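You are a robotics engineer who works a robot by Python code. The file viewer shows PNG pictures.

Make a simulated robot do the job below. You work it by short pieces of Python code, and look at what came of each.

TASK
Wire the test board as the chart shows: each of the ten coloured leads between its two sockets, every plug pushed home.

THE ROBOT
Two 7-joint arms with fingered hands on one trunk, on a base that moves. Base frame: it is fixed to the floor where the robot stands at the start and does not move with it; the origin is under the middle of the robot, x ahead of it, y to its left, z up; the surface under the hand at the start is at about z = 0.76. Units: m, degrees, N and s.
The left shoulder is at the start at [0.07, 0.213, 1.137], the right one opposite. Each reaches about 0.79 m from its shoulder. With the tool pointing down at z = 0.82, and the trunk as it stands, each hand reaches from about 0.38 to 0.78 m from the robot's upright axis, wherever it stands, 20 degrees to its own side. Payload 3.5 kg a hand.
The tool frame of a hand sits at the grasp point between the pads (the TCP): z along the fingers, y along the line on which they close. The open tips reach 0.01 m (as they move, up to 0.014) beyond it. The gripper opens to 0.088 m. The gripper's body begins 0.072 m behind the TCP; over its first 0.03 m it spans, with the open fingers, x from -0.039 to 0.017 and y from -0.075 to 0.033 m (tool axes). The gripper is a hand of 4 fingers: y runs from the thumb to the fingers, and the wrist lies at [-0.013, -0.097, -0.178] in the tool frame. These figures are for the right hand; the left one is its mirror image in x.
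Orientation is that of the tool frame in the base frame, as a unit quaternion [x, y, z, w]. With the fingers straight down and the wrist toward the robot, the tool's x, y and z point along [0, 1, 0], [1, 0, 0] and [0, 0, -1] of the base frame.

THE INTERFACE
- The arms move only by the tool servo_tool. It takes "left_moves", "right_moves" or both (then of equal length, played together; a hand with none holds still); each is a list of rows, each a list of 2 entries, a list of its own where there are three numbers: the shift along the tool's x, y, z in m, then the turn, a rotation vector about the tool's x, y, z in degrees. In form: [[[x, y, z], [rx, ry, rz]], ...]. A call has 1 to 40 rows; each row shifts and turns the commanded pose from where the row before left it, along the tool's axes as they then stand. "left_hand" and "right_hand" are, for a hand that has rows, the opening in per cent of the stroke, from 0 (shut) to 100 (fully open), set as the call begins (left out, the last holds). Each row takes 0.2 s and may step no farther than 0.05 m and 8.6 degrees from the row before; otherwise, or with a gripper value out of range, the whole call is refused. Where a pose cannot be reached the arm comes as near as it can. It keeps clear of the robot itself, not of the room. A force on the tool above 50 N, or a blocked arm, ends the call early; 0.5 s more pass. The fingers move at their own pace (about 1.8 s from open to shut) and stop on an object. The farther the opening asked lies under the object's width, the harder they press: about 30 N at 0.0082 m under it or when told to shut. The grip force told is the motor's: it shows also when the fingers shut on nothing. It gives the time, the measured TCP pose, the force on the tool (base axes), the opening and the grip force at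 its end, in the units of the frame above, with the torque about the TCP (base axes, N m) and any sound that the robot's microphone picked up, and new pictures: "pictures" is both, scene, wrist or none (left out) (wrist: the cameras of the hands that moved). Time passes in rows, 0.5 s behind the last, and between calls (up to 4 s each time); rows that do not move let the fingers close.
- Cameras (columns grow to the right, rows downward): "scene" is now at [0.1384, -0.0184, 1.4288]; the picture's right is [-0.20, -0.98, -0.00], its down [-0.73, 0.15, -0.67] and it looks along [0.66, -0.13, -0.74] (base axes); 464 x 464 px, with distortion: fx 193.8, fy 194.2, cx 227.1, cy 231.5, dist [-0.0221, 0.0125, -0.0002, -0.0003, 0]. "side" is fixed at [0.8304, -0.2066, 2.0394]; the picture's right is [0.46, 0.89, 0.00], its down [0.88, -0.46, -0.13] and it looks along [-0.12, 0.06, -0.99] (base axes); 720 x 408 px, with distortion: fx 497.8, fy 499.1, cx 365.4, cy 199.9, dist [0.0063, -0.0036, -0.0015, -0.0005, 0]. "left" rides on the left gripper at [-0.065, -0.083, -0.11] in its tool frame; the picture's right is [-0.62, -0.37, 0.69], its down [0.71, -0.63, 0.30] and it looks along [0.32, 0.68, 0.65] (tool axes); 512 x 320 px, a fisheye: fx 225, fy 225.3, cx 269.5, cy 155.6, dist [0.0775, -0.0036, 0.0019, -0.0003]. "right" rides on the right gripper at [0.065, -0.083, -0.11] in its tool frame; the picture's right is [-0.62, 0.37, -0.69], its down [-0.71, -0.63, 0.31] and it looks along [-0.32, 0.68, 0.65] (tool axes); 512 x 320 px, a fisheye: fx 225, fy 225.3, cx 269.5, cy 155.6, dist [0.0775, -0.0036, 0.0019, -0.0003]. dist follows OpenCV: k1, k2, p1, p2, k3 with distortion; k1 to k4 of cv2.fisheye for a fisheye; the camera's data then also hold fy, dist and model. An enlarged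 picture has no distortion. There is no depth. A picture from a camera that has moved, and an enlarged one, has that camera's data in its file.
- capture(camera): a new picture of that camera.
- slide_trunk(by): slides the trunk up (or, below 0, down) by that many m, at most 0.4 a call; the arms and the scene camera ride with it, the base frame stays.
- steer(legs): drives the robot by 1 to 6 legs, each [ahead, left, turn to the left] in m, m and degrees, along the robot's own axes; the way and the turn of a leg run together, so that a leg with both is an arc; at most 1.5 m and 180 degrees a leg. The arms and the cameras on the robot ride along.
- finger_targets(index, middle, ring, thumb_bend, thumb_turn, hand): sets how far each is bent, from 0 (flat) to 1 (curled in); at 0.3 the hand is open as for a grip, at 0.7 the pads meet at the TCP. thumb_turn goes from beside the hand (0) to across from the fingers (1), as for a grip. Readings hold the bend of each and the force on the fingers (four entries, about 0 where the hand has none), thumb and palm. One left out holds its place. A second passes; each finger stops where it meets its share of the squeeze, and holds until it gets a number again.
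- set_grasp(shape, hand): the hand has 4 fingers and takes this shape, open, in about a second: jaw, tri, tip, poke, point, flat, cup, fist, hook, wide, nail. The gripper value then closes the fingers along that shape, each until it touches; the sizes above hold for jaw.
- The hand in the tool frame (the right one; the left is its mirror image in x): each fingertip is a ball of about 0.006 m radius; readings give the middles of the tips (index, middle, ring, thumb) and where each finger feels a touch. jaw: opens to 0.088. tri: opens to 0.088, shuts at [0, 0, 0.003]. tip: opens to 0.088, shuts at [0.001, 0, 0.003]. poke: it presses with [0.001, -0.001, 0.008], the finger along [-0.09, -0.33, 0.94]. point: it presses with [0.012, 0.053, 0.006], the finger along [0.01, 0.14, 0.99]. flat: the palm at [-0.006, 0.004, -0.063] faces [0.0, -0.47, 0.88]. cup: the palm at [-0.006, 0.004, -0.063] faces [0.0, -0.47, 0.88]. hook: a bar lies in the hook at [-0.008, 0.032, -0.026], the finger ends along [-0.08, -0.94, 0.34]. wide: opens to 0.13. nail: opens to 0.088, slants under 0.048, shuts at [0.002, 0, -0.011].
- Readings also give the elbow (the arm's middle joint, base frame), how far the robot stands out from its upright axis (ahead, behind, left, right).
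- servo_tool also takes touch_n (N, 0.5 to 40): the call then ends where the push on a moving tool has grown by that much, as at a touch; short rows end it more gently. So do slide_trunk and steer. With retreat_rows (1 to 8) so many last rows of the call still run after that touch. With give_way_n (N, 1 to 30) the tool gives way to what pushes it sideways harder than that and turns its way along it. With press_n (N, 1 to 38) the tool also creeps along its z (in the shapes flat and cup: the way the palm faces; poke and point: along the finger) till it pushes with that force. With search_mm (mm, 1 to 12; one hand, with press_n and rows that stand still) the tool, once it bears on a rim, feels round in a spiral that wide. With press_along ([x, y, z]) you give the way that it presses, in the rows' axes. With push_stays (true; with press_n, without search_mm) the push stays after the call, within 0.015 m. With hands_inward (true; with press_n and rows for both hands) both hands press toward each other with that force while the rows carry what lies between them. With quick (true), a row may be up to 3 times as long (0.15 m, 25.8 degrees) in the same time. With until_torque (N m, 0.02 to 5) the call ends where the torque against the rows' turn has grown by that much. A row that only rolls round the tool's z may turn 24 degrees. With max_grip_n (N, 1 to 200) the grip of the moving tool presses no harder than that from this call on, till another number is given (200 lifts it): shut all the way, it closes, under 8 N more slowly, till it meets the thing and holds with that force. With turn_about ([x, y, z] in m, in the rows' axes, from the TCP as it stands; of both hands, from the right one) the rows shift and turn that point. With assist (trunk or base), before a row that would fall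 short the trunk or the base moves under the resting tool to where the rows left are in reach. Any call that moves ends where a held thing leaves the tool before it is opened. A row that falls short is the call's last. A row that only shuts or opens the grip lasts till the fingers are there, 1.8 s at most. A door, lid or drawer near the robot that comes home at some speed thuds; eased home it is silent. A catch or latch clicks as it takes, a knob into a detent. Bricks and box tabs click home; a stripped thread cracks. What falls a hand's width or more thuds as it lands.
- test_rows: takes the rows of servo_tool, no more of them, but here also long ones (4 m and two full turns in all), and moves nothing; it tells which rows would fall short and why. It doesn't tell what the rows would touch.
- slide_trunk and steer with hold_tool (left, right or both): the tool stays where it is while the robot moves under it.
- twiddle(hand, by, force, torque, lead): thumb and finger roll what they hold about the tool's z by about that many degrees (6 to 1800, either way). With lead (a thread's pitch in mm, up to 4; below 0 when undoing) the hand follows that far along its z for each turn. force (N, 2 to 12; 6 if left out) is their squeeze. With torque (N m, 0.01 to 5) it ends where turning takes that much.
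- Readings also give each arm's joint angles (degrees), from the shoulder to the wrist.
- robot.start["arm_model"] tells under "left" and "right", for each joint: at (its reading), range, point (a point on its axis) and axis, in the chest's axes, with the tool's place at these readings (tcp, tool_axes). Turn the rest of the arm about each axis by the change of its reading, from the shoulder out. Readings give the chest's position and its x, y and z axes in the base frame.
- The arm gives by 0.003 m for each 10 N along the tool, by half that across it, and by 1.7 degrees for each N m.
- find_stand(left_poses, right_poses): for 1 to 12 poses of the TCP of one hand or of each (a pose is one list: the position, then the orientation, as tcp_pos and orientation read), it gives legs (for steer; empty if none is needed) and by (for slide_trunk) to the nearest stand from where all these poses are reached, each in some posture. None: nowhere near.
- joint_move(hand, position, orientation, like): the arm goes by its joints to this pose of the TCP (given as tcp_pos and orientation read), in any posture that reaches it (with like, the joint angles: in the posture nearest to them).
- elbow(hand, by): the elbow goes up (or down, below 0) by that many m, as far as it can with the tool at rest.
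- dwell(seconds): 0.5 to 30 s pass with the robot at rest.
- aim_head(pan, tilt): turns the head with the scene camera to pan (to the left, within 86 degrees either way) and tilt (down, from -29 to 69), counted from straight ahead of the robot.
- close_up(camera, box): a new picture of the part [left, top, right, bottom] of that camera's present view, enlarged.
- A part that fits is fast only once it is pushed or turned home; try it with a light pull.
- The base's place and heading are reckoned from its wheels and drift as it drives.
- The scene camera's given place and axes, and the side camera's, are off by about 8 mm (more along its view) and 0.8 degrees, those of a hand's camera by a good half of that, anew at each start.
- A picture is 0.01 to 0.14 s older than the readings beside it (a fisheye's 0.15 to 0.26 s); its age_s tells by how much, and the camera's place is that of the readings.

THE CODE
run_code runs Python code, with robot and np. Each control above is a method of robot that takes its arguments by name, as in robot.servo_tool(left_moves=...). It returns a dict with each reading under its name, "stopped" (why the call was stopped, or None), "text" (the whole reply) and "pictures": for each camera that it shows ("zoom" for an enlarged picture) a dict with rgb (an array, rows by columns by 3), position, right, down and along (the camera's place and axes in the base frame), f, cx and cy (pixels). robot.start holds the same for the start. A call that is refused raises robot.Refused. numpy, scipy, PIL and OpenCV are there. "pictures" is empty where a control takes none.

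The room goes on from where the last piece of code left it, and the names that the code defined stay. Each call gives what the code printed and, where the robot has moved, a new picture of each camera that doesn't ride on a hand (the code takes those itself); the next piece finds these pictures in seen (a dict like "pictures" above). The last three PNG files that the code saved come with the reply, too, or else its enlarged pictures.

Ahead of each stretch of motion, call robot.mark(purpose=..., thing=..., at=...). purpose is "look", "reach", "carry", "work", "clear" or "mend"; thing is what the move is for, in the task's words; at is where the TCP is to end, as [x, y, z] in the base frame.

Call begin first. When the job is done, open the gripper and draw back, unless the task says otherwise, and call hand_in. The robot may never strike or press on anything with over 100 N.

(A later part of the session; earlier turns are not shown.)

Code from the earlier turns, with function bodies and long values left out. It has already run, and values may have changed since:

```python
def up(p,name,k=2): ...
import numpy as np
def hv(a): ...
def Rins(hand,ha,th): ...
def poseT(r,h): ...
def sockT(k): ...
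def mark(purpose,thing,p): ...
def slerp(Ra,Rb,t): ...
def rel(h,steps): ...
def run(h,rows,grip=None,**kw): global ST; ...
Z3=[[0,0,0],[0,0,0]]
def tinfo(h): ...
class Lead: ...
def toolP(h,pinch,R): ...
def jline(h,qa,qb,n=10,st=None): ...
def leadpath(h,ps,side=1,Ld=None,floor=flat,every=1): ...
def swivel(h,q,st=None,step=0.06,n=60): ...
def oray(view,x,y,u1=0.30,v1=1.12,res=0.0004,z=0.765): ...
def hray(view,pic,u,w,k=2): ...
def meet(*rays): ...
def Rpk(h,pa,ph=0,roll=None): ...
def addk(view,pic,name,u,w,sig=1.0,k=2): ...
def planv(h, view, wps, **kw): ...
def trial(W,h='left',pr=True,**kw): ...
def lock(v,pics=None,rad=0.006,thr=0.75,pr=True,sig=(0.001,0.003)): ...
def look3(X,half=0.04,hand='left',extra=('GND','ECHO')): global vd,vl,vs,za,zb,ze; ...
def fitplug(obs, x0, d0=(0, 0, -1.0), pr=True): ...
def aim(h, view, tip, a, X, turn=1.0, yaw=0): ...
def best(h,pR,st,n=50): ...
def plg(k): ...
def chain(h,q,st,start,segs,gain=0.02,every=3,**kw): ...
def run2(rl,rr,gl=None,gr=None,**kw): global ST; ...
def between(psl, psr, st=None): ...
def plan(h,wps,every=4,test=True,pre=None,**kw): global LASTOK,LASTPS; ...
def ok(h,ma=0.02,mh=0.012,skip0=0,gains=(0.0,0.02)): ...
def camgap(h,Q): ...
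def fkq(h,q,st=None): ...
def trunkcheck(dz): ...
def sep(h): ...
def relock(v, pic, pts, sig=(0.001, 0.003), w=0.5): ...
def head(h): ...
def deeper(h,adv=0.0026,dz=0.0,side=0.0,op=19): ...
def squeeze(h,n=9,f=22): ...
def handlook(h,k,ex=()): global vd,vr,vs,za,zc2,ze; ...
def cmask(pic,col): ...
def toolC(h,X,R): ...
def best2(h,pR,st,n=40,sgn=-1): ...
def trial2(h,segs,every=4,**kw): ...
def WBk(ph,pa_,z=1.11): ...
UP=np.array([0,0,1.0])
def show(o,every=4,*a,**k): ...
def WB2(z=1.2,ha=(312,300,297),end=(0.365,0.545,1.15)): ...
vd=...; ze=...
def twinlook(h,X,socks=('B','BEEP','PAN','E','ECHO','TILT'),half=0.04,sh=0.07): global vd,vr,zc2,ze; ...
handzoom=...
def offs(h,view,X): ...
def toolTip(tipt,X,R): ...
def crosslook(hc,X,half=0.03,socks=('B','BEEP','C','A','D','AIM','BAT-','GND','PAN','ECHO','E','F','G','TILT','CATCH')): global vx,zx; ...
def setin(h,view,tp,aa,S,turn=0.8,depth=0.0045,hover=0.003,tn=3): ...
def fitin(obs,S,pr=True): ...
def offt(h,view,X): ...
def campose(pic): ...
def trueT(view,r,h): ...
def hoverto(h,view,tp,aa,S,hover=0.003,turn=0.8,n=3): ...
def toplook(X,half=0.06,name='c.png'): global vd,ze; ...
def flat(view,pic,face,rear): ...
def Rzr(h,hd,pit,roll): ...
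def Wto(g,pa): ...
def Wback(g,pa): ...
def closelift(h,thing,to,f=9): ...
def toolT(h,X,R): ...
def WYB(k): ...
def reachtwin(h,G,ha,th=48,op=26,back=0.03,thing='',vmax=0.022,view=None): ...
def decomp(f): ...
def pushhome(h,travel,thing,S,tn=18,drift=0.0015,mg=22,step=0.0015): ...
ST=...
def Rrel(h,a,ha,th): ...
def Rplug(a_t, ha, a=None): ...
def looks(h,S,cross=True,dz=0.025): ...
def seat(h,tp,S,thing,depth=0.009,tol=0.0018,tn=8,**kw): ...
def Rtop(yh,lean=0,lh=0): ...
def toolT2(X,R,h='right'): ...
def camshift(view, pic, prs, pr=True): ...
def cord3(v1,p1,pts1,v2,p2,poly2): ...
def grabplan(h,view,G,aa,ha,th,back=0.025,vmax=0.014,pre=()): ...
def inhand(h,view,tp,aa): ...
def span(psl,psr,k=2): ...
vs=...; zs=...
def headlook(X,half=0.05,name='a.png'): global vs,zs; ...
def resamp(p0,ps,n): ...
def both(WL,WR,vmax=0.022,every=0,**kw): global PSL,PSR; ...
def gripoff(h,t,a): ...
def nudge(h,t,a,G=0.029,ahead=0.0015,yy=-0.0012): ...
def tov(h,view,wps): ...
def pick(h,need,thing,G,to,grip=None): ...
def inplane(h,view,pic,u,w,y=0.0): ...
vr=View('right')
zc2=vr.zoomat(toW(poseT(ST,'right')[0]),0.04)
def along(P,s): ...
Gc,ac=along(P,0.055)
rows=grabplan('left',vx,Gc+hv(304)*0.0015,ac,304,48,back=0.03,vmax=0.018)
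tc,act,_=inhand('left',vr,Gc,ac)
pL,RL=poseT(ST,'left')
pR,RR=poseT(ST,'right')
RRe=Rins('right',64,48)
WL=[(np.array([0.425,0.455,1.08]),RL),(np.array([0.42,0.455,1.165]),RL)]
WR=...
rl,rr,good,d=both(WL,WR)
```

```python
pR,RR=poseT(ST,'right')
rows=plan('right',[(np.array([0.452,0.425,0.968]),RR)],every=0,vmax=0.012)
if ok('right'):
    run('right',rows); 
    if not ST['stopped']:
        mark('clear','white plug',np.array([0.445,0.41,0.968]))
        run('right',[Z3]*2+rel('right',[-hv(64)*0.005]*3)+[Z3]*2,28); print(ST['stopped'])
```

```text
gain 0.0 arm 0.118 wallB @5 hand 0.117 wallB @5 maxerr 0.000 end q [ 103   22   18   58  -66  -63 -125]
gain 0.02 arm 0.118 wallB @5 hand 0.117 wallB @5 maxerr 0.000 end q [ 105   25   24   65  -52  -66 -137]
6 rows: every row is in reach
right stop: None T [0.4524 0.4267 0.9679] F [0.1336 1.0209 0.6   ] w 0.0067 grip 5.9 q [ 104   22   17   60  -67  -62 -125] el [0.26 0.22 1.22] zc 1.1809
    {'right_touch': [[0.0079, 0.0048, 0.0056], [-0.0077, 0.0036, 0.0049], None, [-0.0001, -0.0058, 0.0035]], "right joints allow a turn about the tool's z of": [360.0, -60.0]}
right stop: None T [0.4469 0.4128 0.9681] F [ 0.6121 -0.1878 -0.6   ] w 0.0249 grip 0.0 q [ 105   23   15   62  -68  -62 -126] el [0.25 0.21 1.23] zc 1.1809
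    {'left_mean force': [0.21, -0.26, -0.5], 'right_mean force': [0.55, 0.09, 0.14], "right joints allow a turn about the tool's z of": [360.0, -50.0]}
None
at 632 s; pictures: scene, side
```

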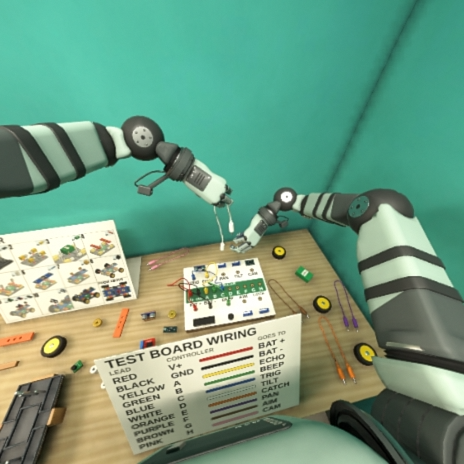

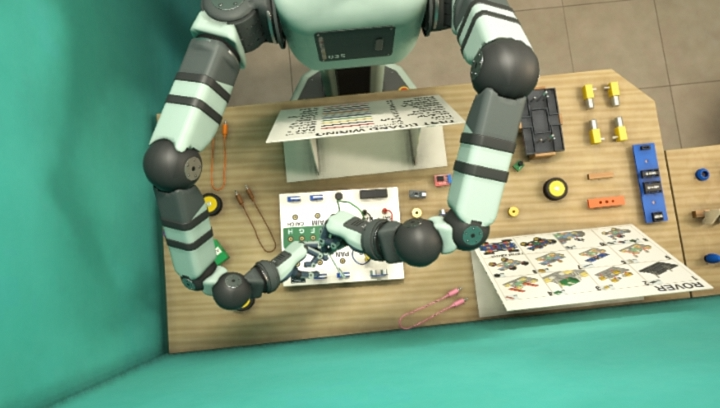

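```python
X=np.array([0.455,0.455,0.95])
handzoom('right',X,0.05,socks=('PAN','TILT','D','E','F','G')); headlook(X,0.06)
```

```text
right locked on ['PAN', 'TILT', 'D', 'E', 'F', 'G'] err mm 0.05 d [1.4 1.6 0.9] [ 0.07  0.01 -0.13]
side locked on ['F', 'G', 'H', 'AIM', 'CATCH', 'PAN', 'TILT'] err mm 0.06 d [0.  0.  0.1] [-0.   -0.01  0.01]
scene locked on ['D', 'E', 'F', 'G', 'H', 'AIM', 'CATCH', 'PAN', 'TILT', 'CAM'] err mm 0.04 d [-0.2  0.   0.1] [-0.01  0.01 -0.02]
at 632 s; pictures: b.png, c.png, a.png
```

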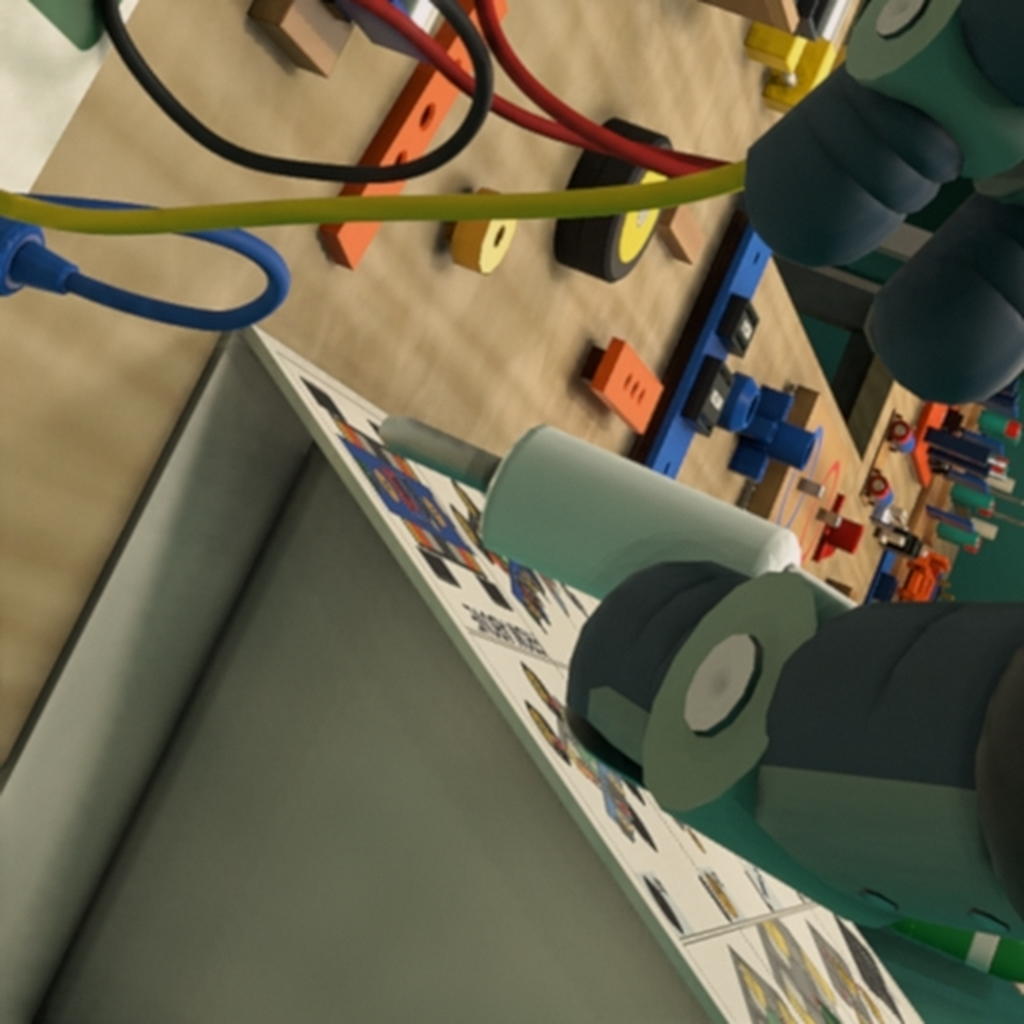

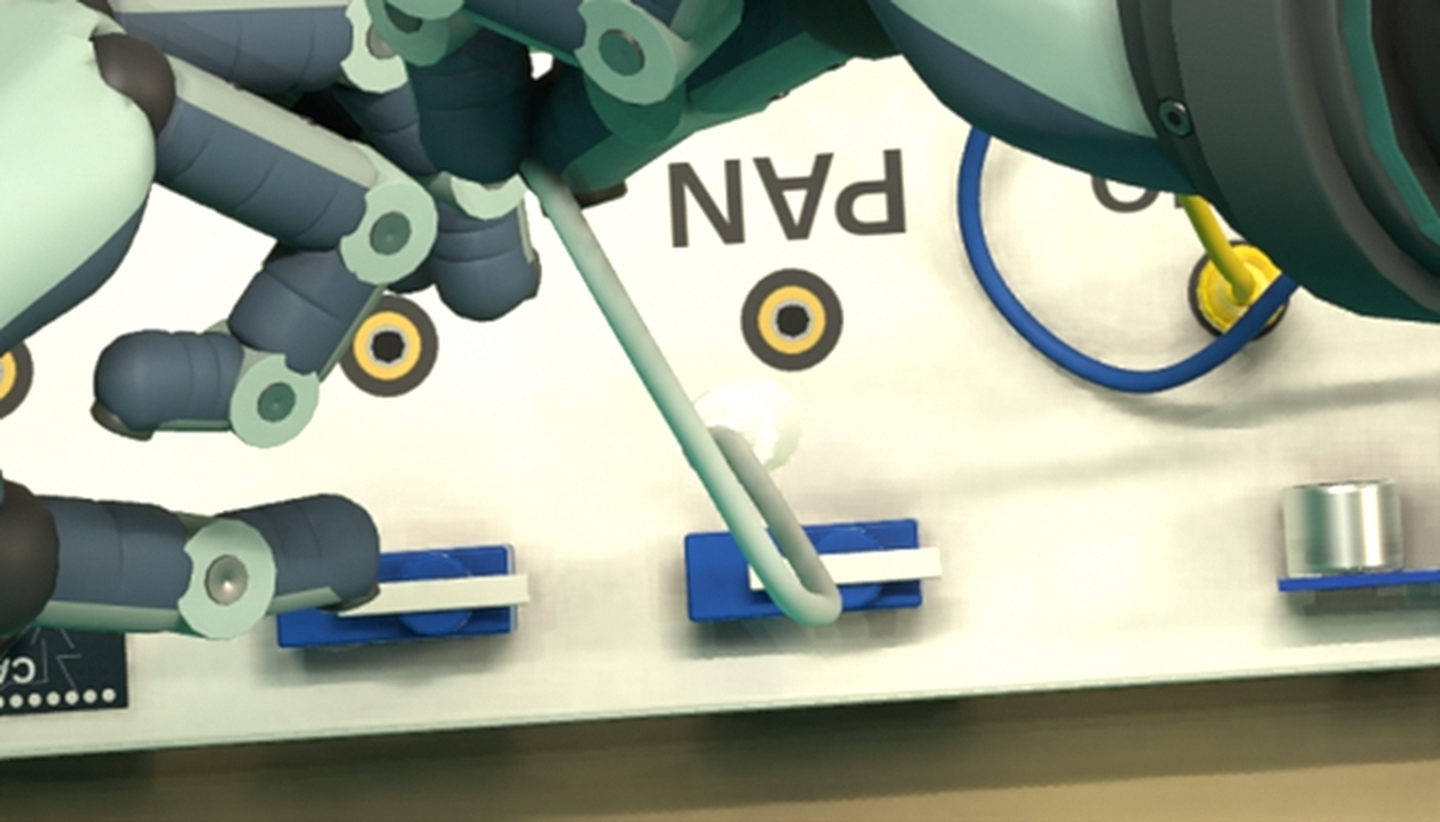

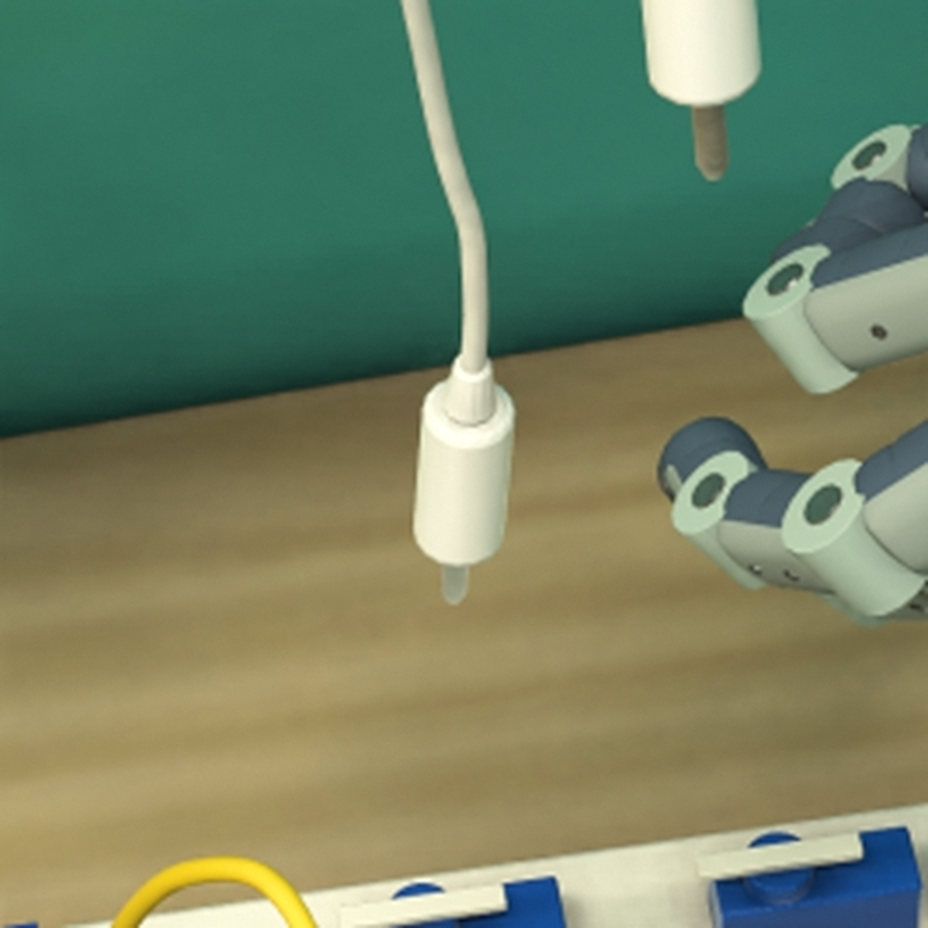

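```python
obs=[(vs,zs,'tip',454,601),(vs,zs,'face',459,533),(vs,zs,'rear',469,413),(vs,zs,'boot',473,368),(vr,zc2,'tip',378,428),(vr,zc2,'face',515,484),(vd,ze,'face',755,425)]
tp,aa=fitplug(obs,np.array([0.455,0.455,0.93]))
G=tp-aa*0.028
rows=grabplan('right',vr,G+hv(64)*0.001,aa,64,48,back=0.02,vmax=0.012)
if ok('right') and between([],LASTPS)>0.02:
    mark('reach','white plug',G)
    run('right',rows+[Z3]*2); print(ST['stopped'])
    handzoom('right',G,0.04,socks=('PAN','TILT','D','E','F','G')); crosslook('left',G,0.04)
```

```text
plug tip [0.4551 0.458  0.9241] dir [-0.032  0.081 -0.996] tilt 5.0 heading 112 max res mm 0.36
gain 0.0 arm 0.102 chart @5 hand 0.111 wallB @5 maxerr 0.000 end q [  95   22   28   53  -65  -66 -124]
gain 0.02 arm 0.111 wallB @5 hand 0.111 wallB @5 maxerr 0.000 end q [  97   25   32   60  -51  -67 -136]
6 rows: every row is in reach
arms apart 0.115 @5
right stop: None T [0.4518 0.4515 0.9528] F [ 0.7594 -0.5598 -0.6   ] w 0.0249 grip 0.0 q [  97   22   25   55  -67  -64 -125] el [0.26 0.22 1.19] zc 1.1809
    {'left_mean force': [0.06, -0.22, -0.37], 'right_mean force': [0.21, 0.07, 0.21], "right joints allow a turn about the tool's z of": [360.0, -60.0]}
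None
right locked on ['PAN', 'TILT', 'D', 'E'] err mm 0.05 d [ 1.2 -0.3  1.4] [ 0.08  0.02 -0.08]
side locked on ['F', 'G', 'H', 'AIM', 'CATCH'] err mm 0.05 d [ 0. -0.  0.] [-0.   -0.01  0.01]
left locked on ['D', 'AIM', 'TILT', 'CAM'] err mm 0.05 d [ 0.1 -0.5  0.4] [-0.17 -0.01 -0.  ]
at 634 s; pictures: scene, side, b.png, c.png, a.png
```

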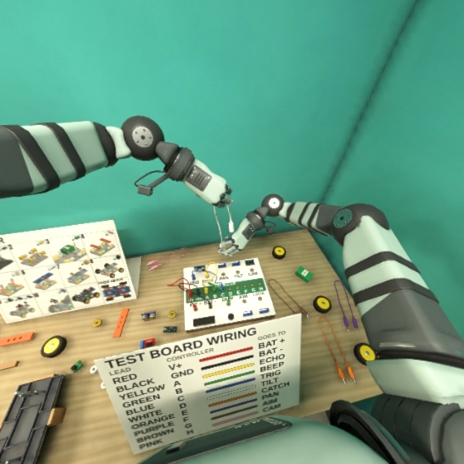

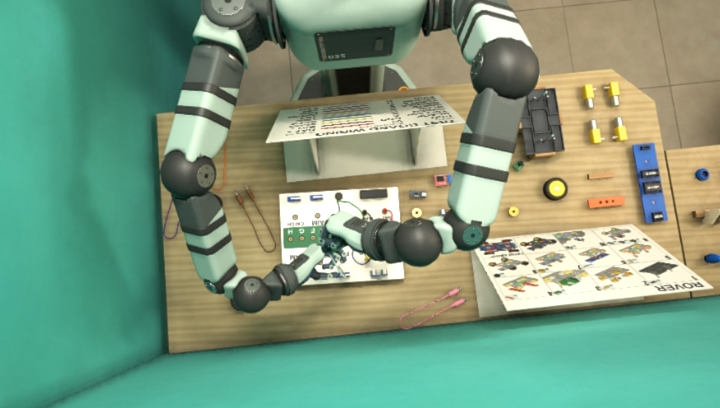

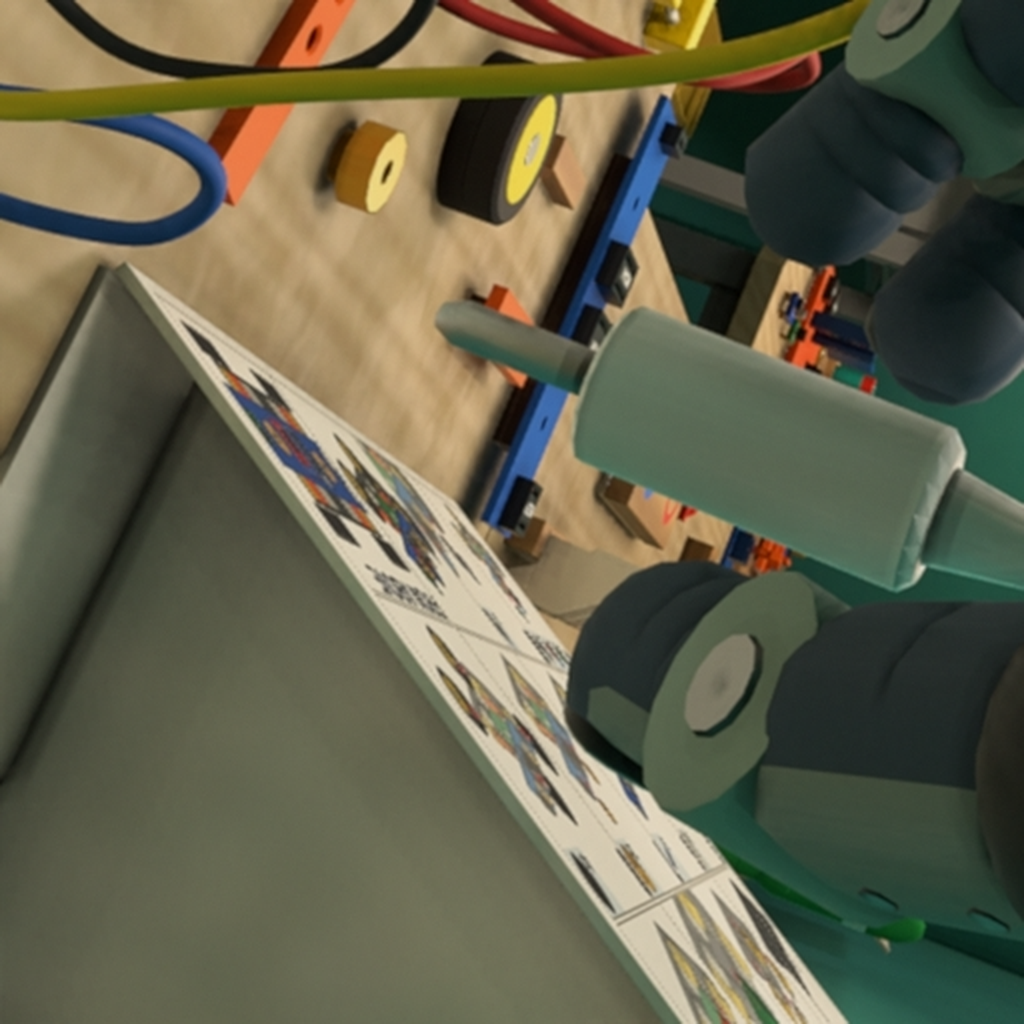

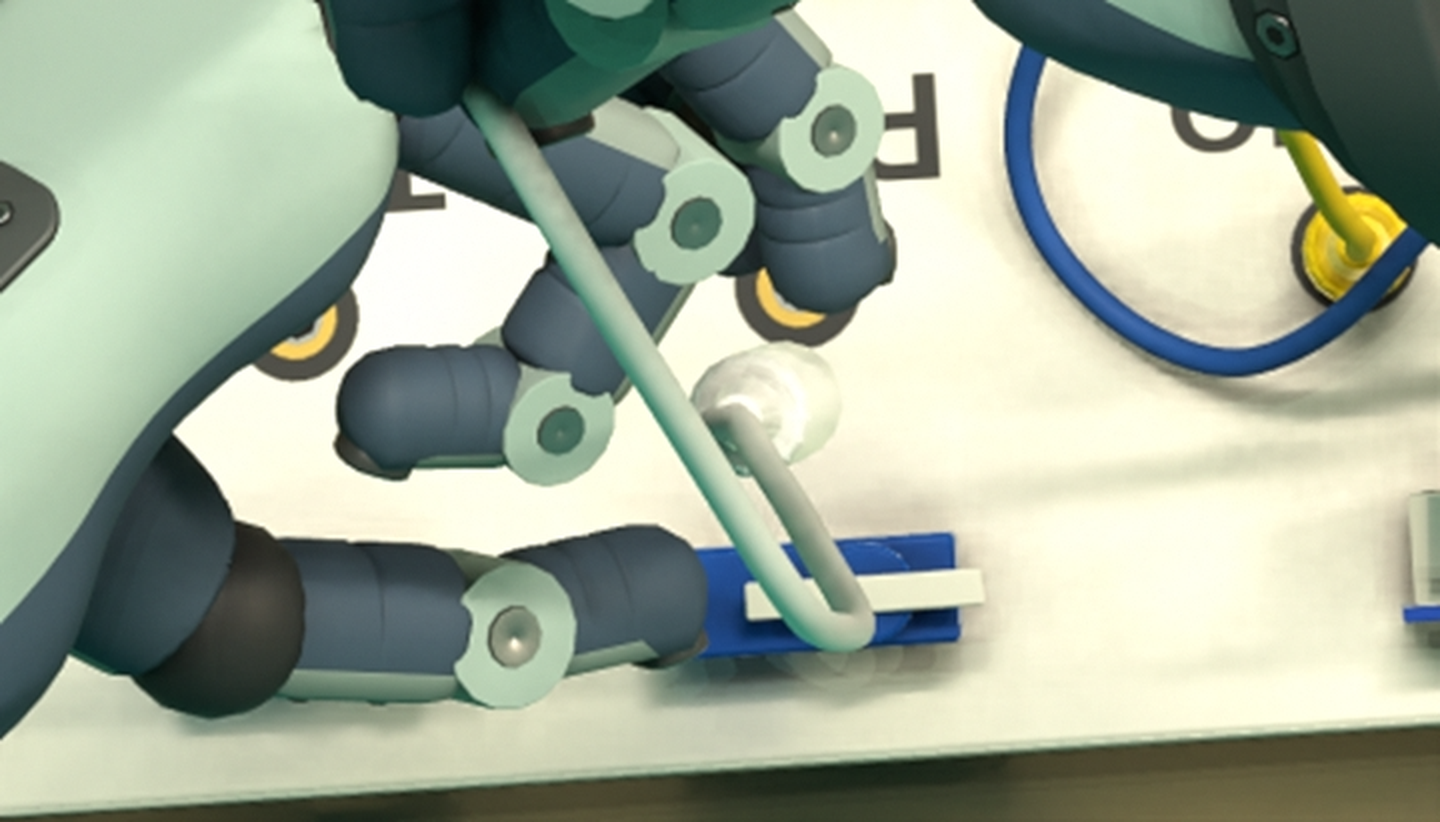

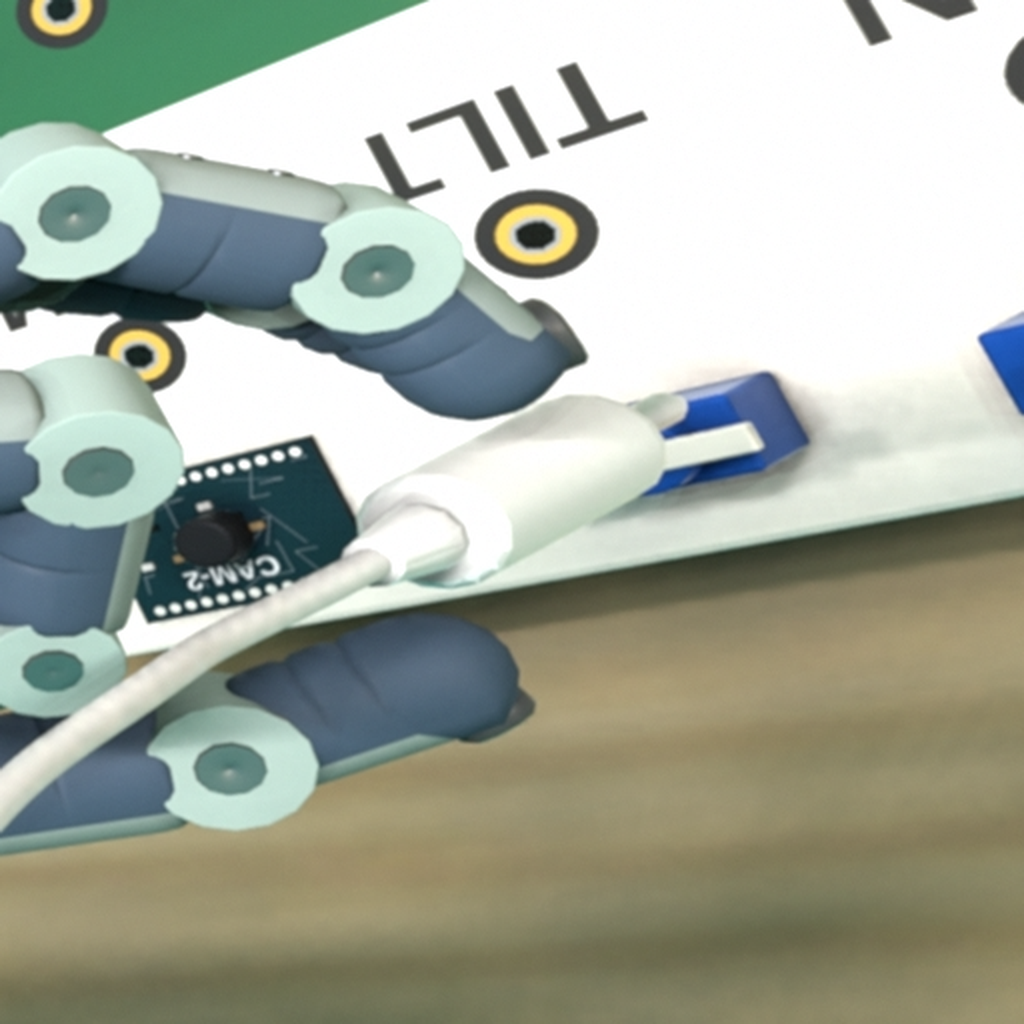

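```python
obs=[(vr,zc2,'tip',437,318),(vr,zc2,'face',607,382),(vr,zc2,'rear',930,512),(vx,zx,'tip',686,402),(vx,zx,'face',598,450),(vx,zx,'rear',435,531),(vx,zx,'boot',370,563),(vd,ze,'rear',752,416)]
tp,aa=fitplug(obs,tp,d0=aa)
tipR,aR,Rt=inhand('right',vr,tp,aa); s,f,y=gripoff('right',tipR,aR)
```

```text
plug tip [0.454  0.4621 0.9239] dir [-0.032  0.108 -0.994] tilt 6.5 heading 107 max res mm 0.53
in tool [0.0188 0.0017 0.0247] [0.726  0.0161 0.6875] th 46.6
along 28.9 mm; tripod is ahead of the axis by -2.4, toward the fingers by -1.6
at 634 s; pictures: none, as the robot has not moved
```

```python
run('right',nudge('right',tipR,aR,0.028,0.0012,-0.001)+[Z3])
run('right',[Z3]*7,0,max_grip_n=8.5); tinfo('right')
handzoom('right',G,0.04,socks=('PAN','TILT','D','E','F','G')); crosslook('left',G,0.04)
```

```text
along 28.9 mm; tripod is ahead of the axis by -2.4, toward the fingers by -1.6
right stop: None T [0.4539 0.4567 0.9524] F [-0.6527 -0.7962  0.6   ] w 0.0249 grip 0.1 q [  97   21   25   55  -66  -64 -124] el [0.26 0.22 1.19] zc 1.1809
    {"right joints allow a turn about the tool's z of": [360.0, -60.0]}
right stop: None T [0.454  0.4565 0.9524] F [-0.6334 -0.5734 -0.9   ] w 0.0052 grip 7.4 q [  97   21   25   55  -66  -64 -124] el [0.26 0.22 1.19] zc 1.1809
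    {'left_mean force': [0.06, -0.03, -0.36], 'right_mean force': [0.02, -0.04, 0.02], 'right_touch': [[0.0047, 0.0042, 0.0053], [-0.0055, 0.0036, 0.0033], None, [0.0007, -0.0052, 0.0033]], "right joints allow a turn about the tool's z of": [360.0, -60.0]}
  pinch [0.4555 0.4593 0.9499] ff [2.4, 4.9, 0.0, 0.0, 6.6, 0.0] tips [0.007, 0.0076, 0.0034] [0.0011, -0.0101, 0.0024] touch [[0.0047, 0.0042, 0.0053], [-0.0055, 0.0036, 0.0033], None, [0.0007, -0.0052, 0.0033]] depth [0.0067, -0.0024, None, 0.0029]
right locked on ['PAN', 'TILT', 'D', 'E'] err mm 0.04 d [1.9 0.6 1.3] [ 0.1  -0.02 -0.16]
side locked on ['F', 'G', 'H', 'AIM', 'CATCH'] err mm 0.05 d [ 0. -0.  0.] [-0.   -0.01  0.01]
left locked on ['D', 'AIM', 'TILT'] err mm 0.04 d [ 0.1 -0.6  0.4] [-0.15  0.   -0.  ]
at 637 s; pictures: scene, side, b.png, c.png, a.png
```

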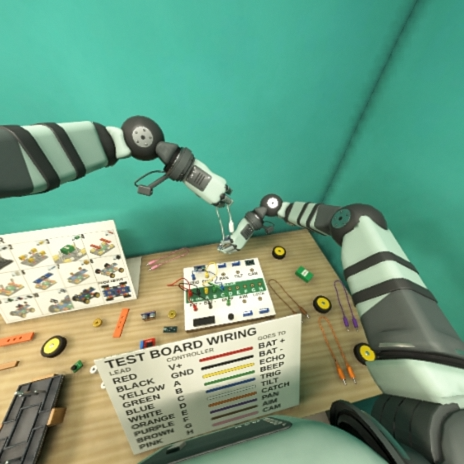

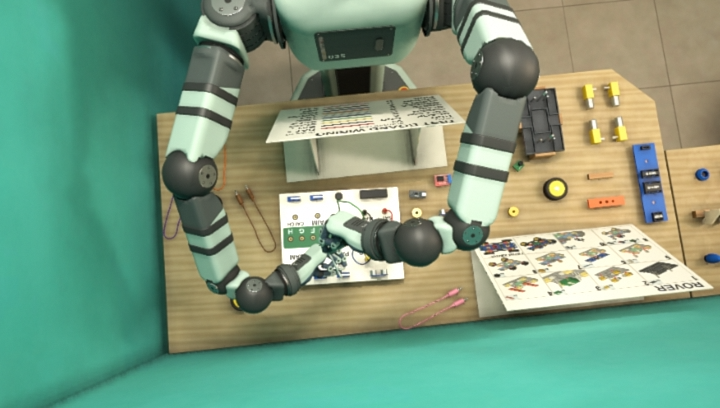

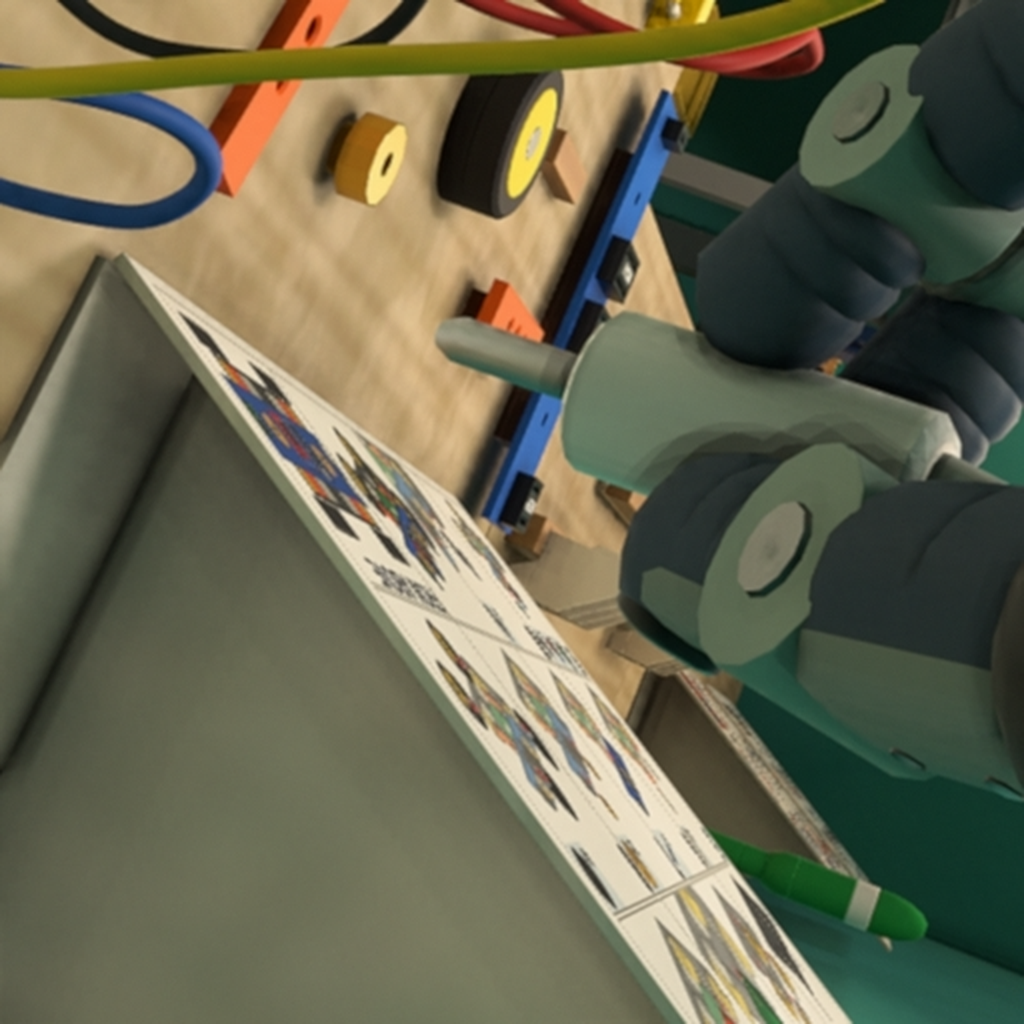

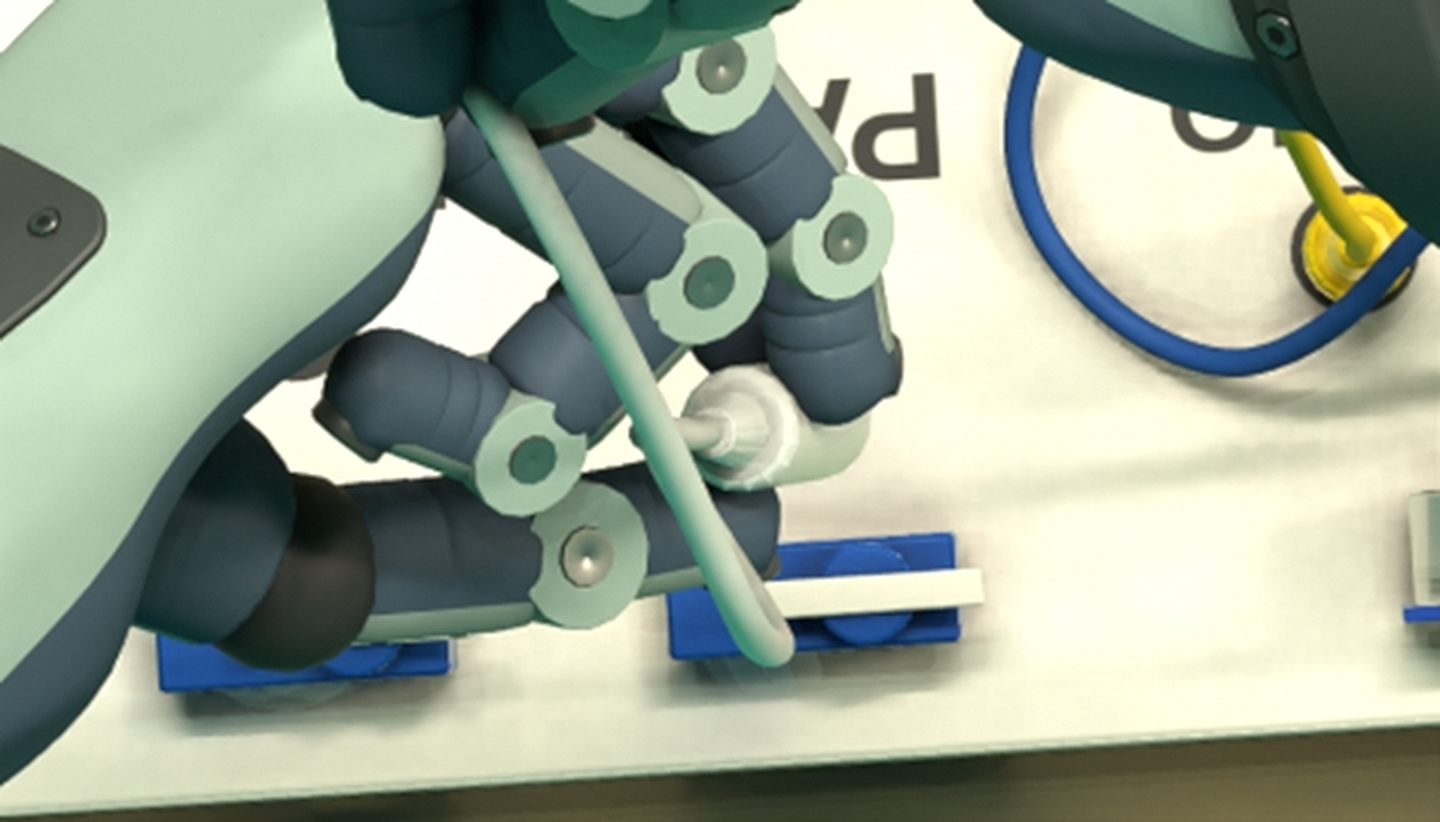

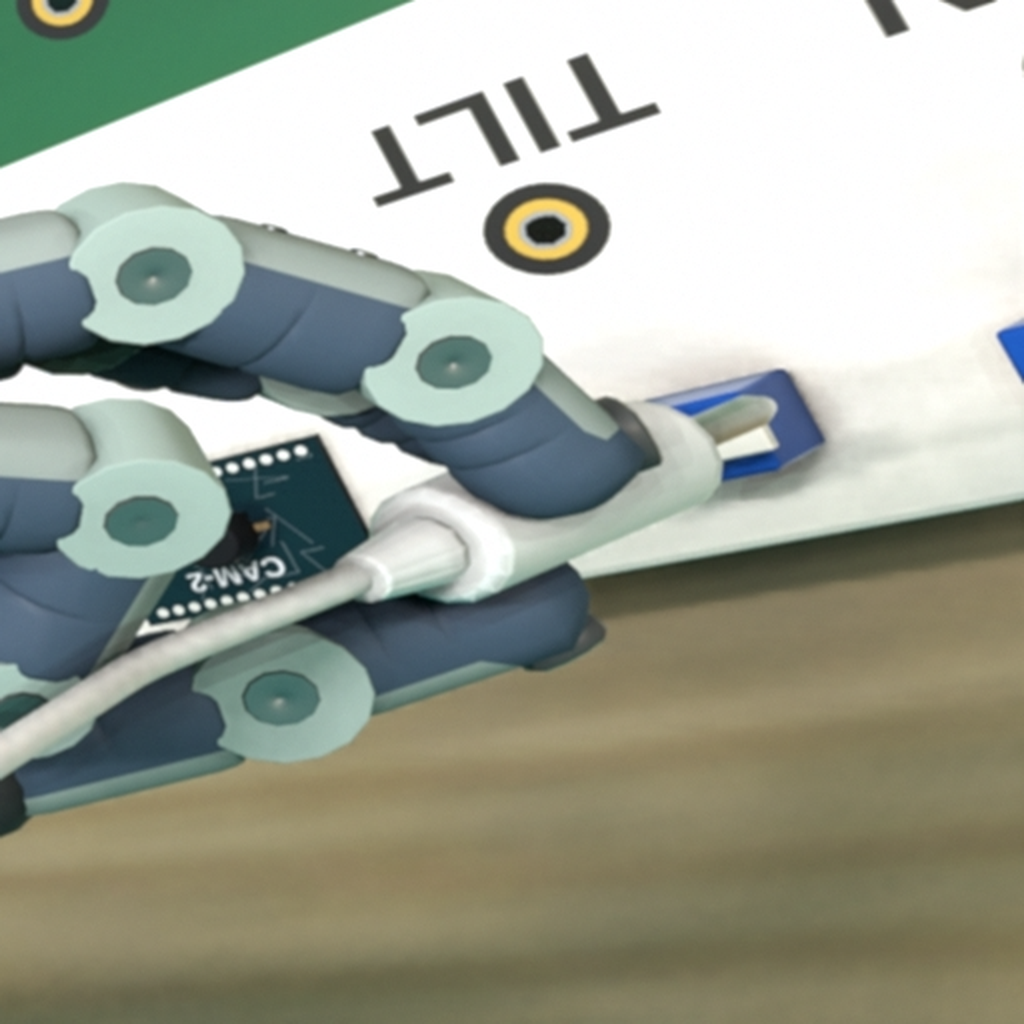

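```python
obs=[(vr,zc2,'tip',437,335),(vr,zc2,'face',597,388),(vr,zc2,'rear',925,490),(vx,zx,'tip',776,406),(vx,zx,'face',662,455),(vx,zx,'rear',442,545),(vx,zx,'boot',366,576),(vd,ze,'rear',741,427),(vd,ze,'face',812,417)]
tp,aa=fitplug(obs,tp,d0=aa)
tipR,aR,Rt=inhand('right',vr,tp,aa); gripoff('right',tipR,aR)
S=sockT('D'); Rg=Rplug(aR,68)
WR=tov('right',vr,[toolTip(tipR,S+np.array([0.04,-0.02,0.085]),slerp(Rt,Rg,0.6)),toolTip(tipR,S+np.array([0.008,-0.018,0.035]),Rg),toolTip(tipR,S+UP*0.010,Rg)])
pL,RL=poseT(ST,'left')
WL=[(np.array([0.425,0.452,1.01]),RL)]
rl,rr,good,d=both(WL,WR,vmax=0.014,mh=0.003)
if good and d>0.02:
    mark('carry','white plug to D',WR[-1][0])
    run2(rl+[Z3]*2,rr+[Z3]*2); print(ST['stopped'])
    looks('right',S)
```

```text
plug tip [0.4564 0.4668 0.9239] dir [ 0.001  0.256 -0.967] tilt 14.8 heading 90 max res mm 0.56
in tool [0.0181 0.0016 0.0251] [0.6152 0.0521 0.7867] th 38.1
along 28.9 mm; tripod is ahead of the axis by 1.0, toward the fingers by -0.3
gain 0.0 arm 0.157 chart @13 hand 0.168 wallB @13 maxerr 0.000 end q [ 123   -8    9   77  -57  -30 -113]
gain 0.02 arm 0.153 chart @13 hand 0.168 wallB @13 maxerr 0.000 end q [ 121    5   31   83  -28  -38 -131]
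14 rows: every row is in reach
gain 0.0 arm 0.101 chart @0 hand 0.019 plugs @13 maxerr 0.000 end q [ 100    5   -5   71  -64  -44 -142]
gain 0.02 arm 0.104 chart @0 hand 0.019 plugs @13 maxerr 0.000 end q [ 101    9    2   74  -52  -48 -150]
14 rows: every row is in reach
arms apart 0.055 @13
hand distance [0.214 0.201 0.192 0.188 0.185 0.185 0.18 ]
left stop: None T [0.4249 0.4564 1.0094] F [-0.0543  0.4087 -0.5   ] w 0.0 grip 6.8 q [ 125   -8    8   79  -57  -28 -114] el [0.24 0.7  1.32] zc 1.1809
    {'left_mean force': [-0.1, -0.24, 0.25], 'right_mean force': [0.26, 0.1, 0.13], 'right_touch': [[0.005, 0.0039, 0.0052], [-0.007, 0.0049, 0.0029], None, [0.0001, -0.0065, 0.0016]], "left joints allow a turn about the tool's z of": [30.0, -130.0], "right joints allow a turn about the tool's z of": [180.0, -40.0]}
right stop: None T [0.3769 0.4418 0.8376] F [ 0.6508  0.2577 -0.1   ] w 0.0056 grip 8.7 q [ 101    5   -7   73  -65  -43 -143] el [0.27 0.29 1.21] zc 1.1809
    {'left_mean force': [-0.1, -0.24, 0.25], 'right_mean force': [0.26, 0.1, 0.13], 'right_touch': [[0.005, 0.0039, 0.0052], [-0.007, 0.0049, 0.0029], None, [0.0001, -0.0065, 0.0016]], "left joints allow a turn about the tool's z of": [30.0, -130.0], "right joints allow a turn about the tool's z of": [180.0, -40.0]}
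None
right locked on ['PAN', 'D', 'TILT', 'E'] err mm 0.08 d [ 2.7  1.1 -0.6] [ 0.01  0.09 -0.  ]
side locked on ['CATCH', 'PAN', 'TILT', 'CAM'] err mm 0.06 d [0.  0.  0.1] [-0.   -0.01  0.01]
left locked on ['D'] err mm 0.02 d [ 0.1 -1.   0.4] [-0.17 -0.    0.05]
at 641 s; pictures: scene, side, b.png, c.png, a.png
```

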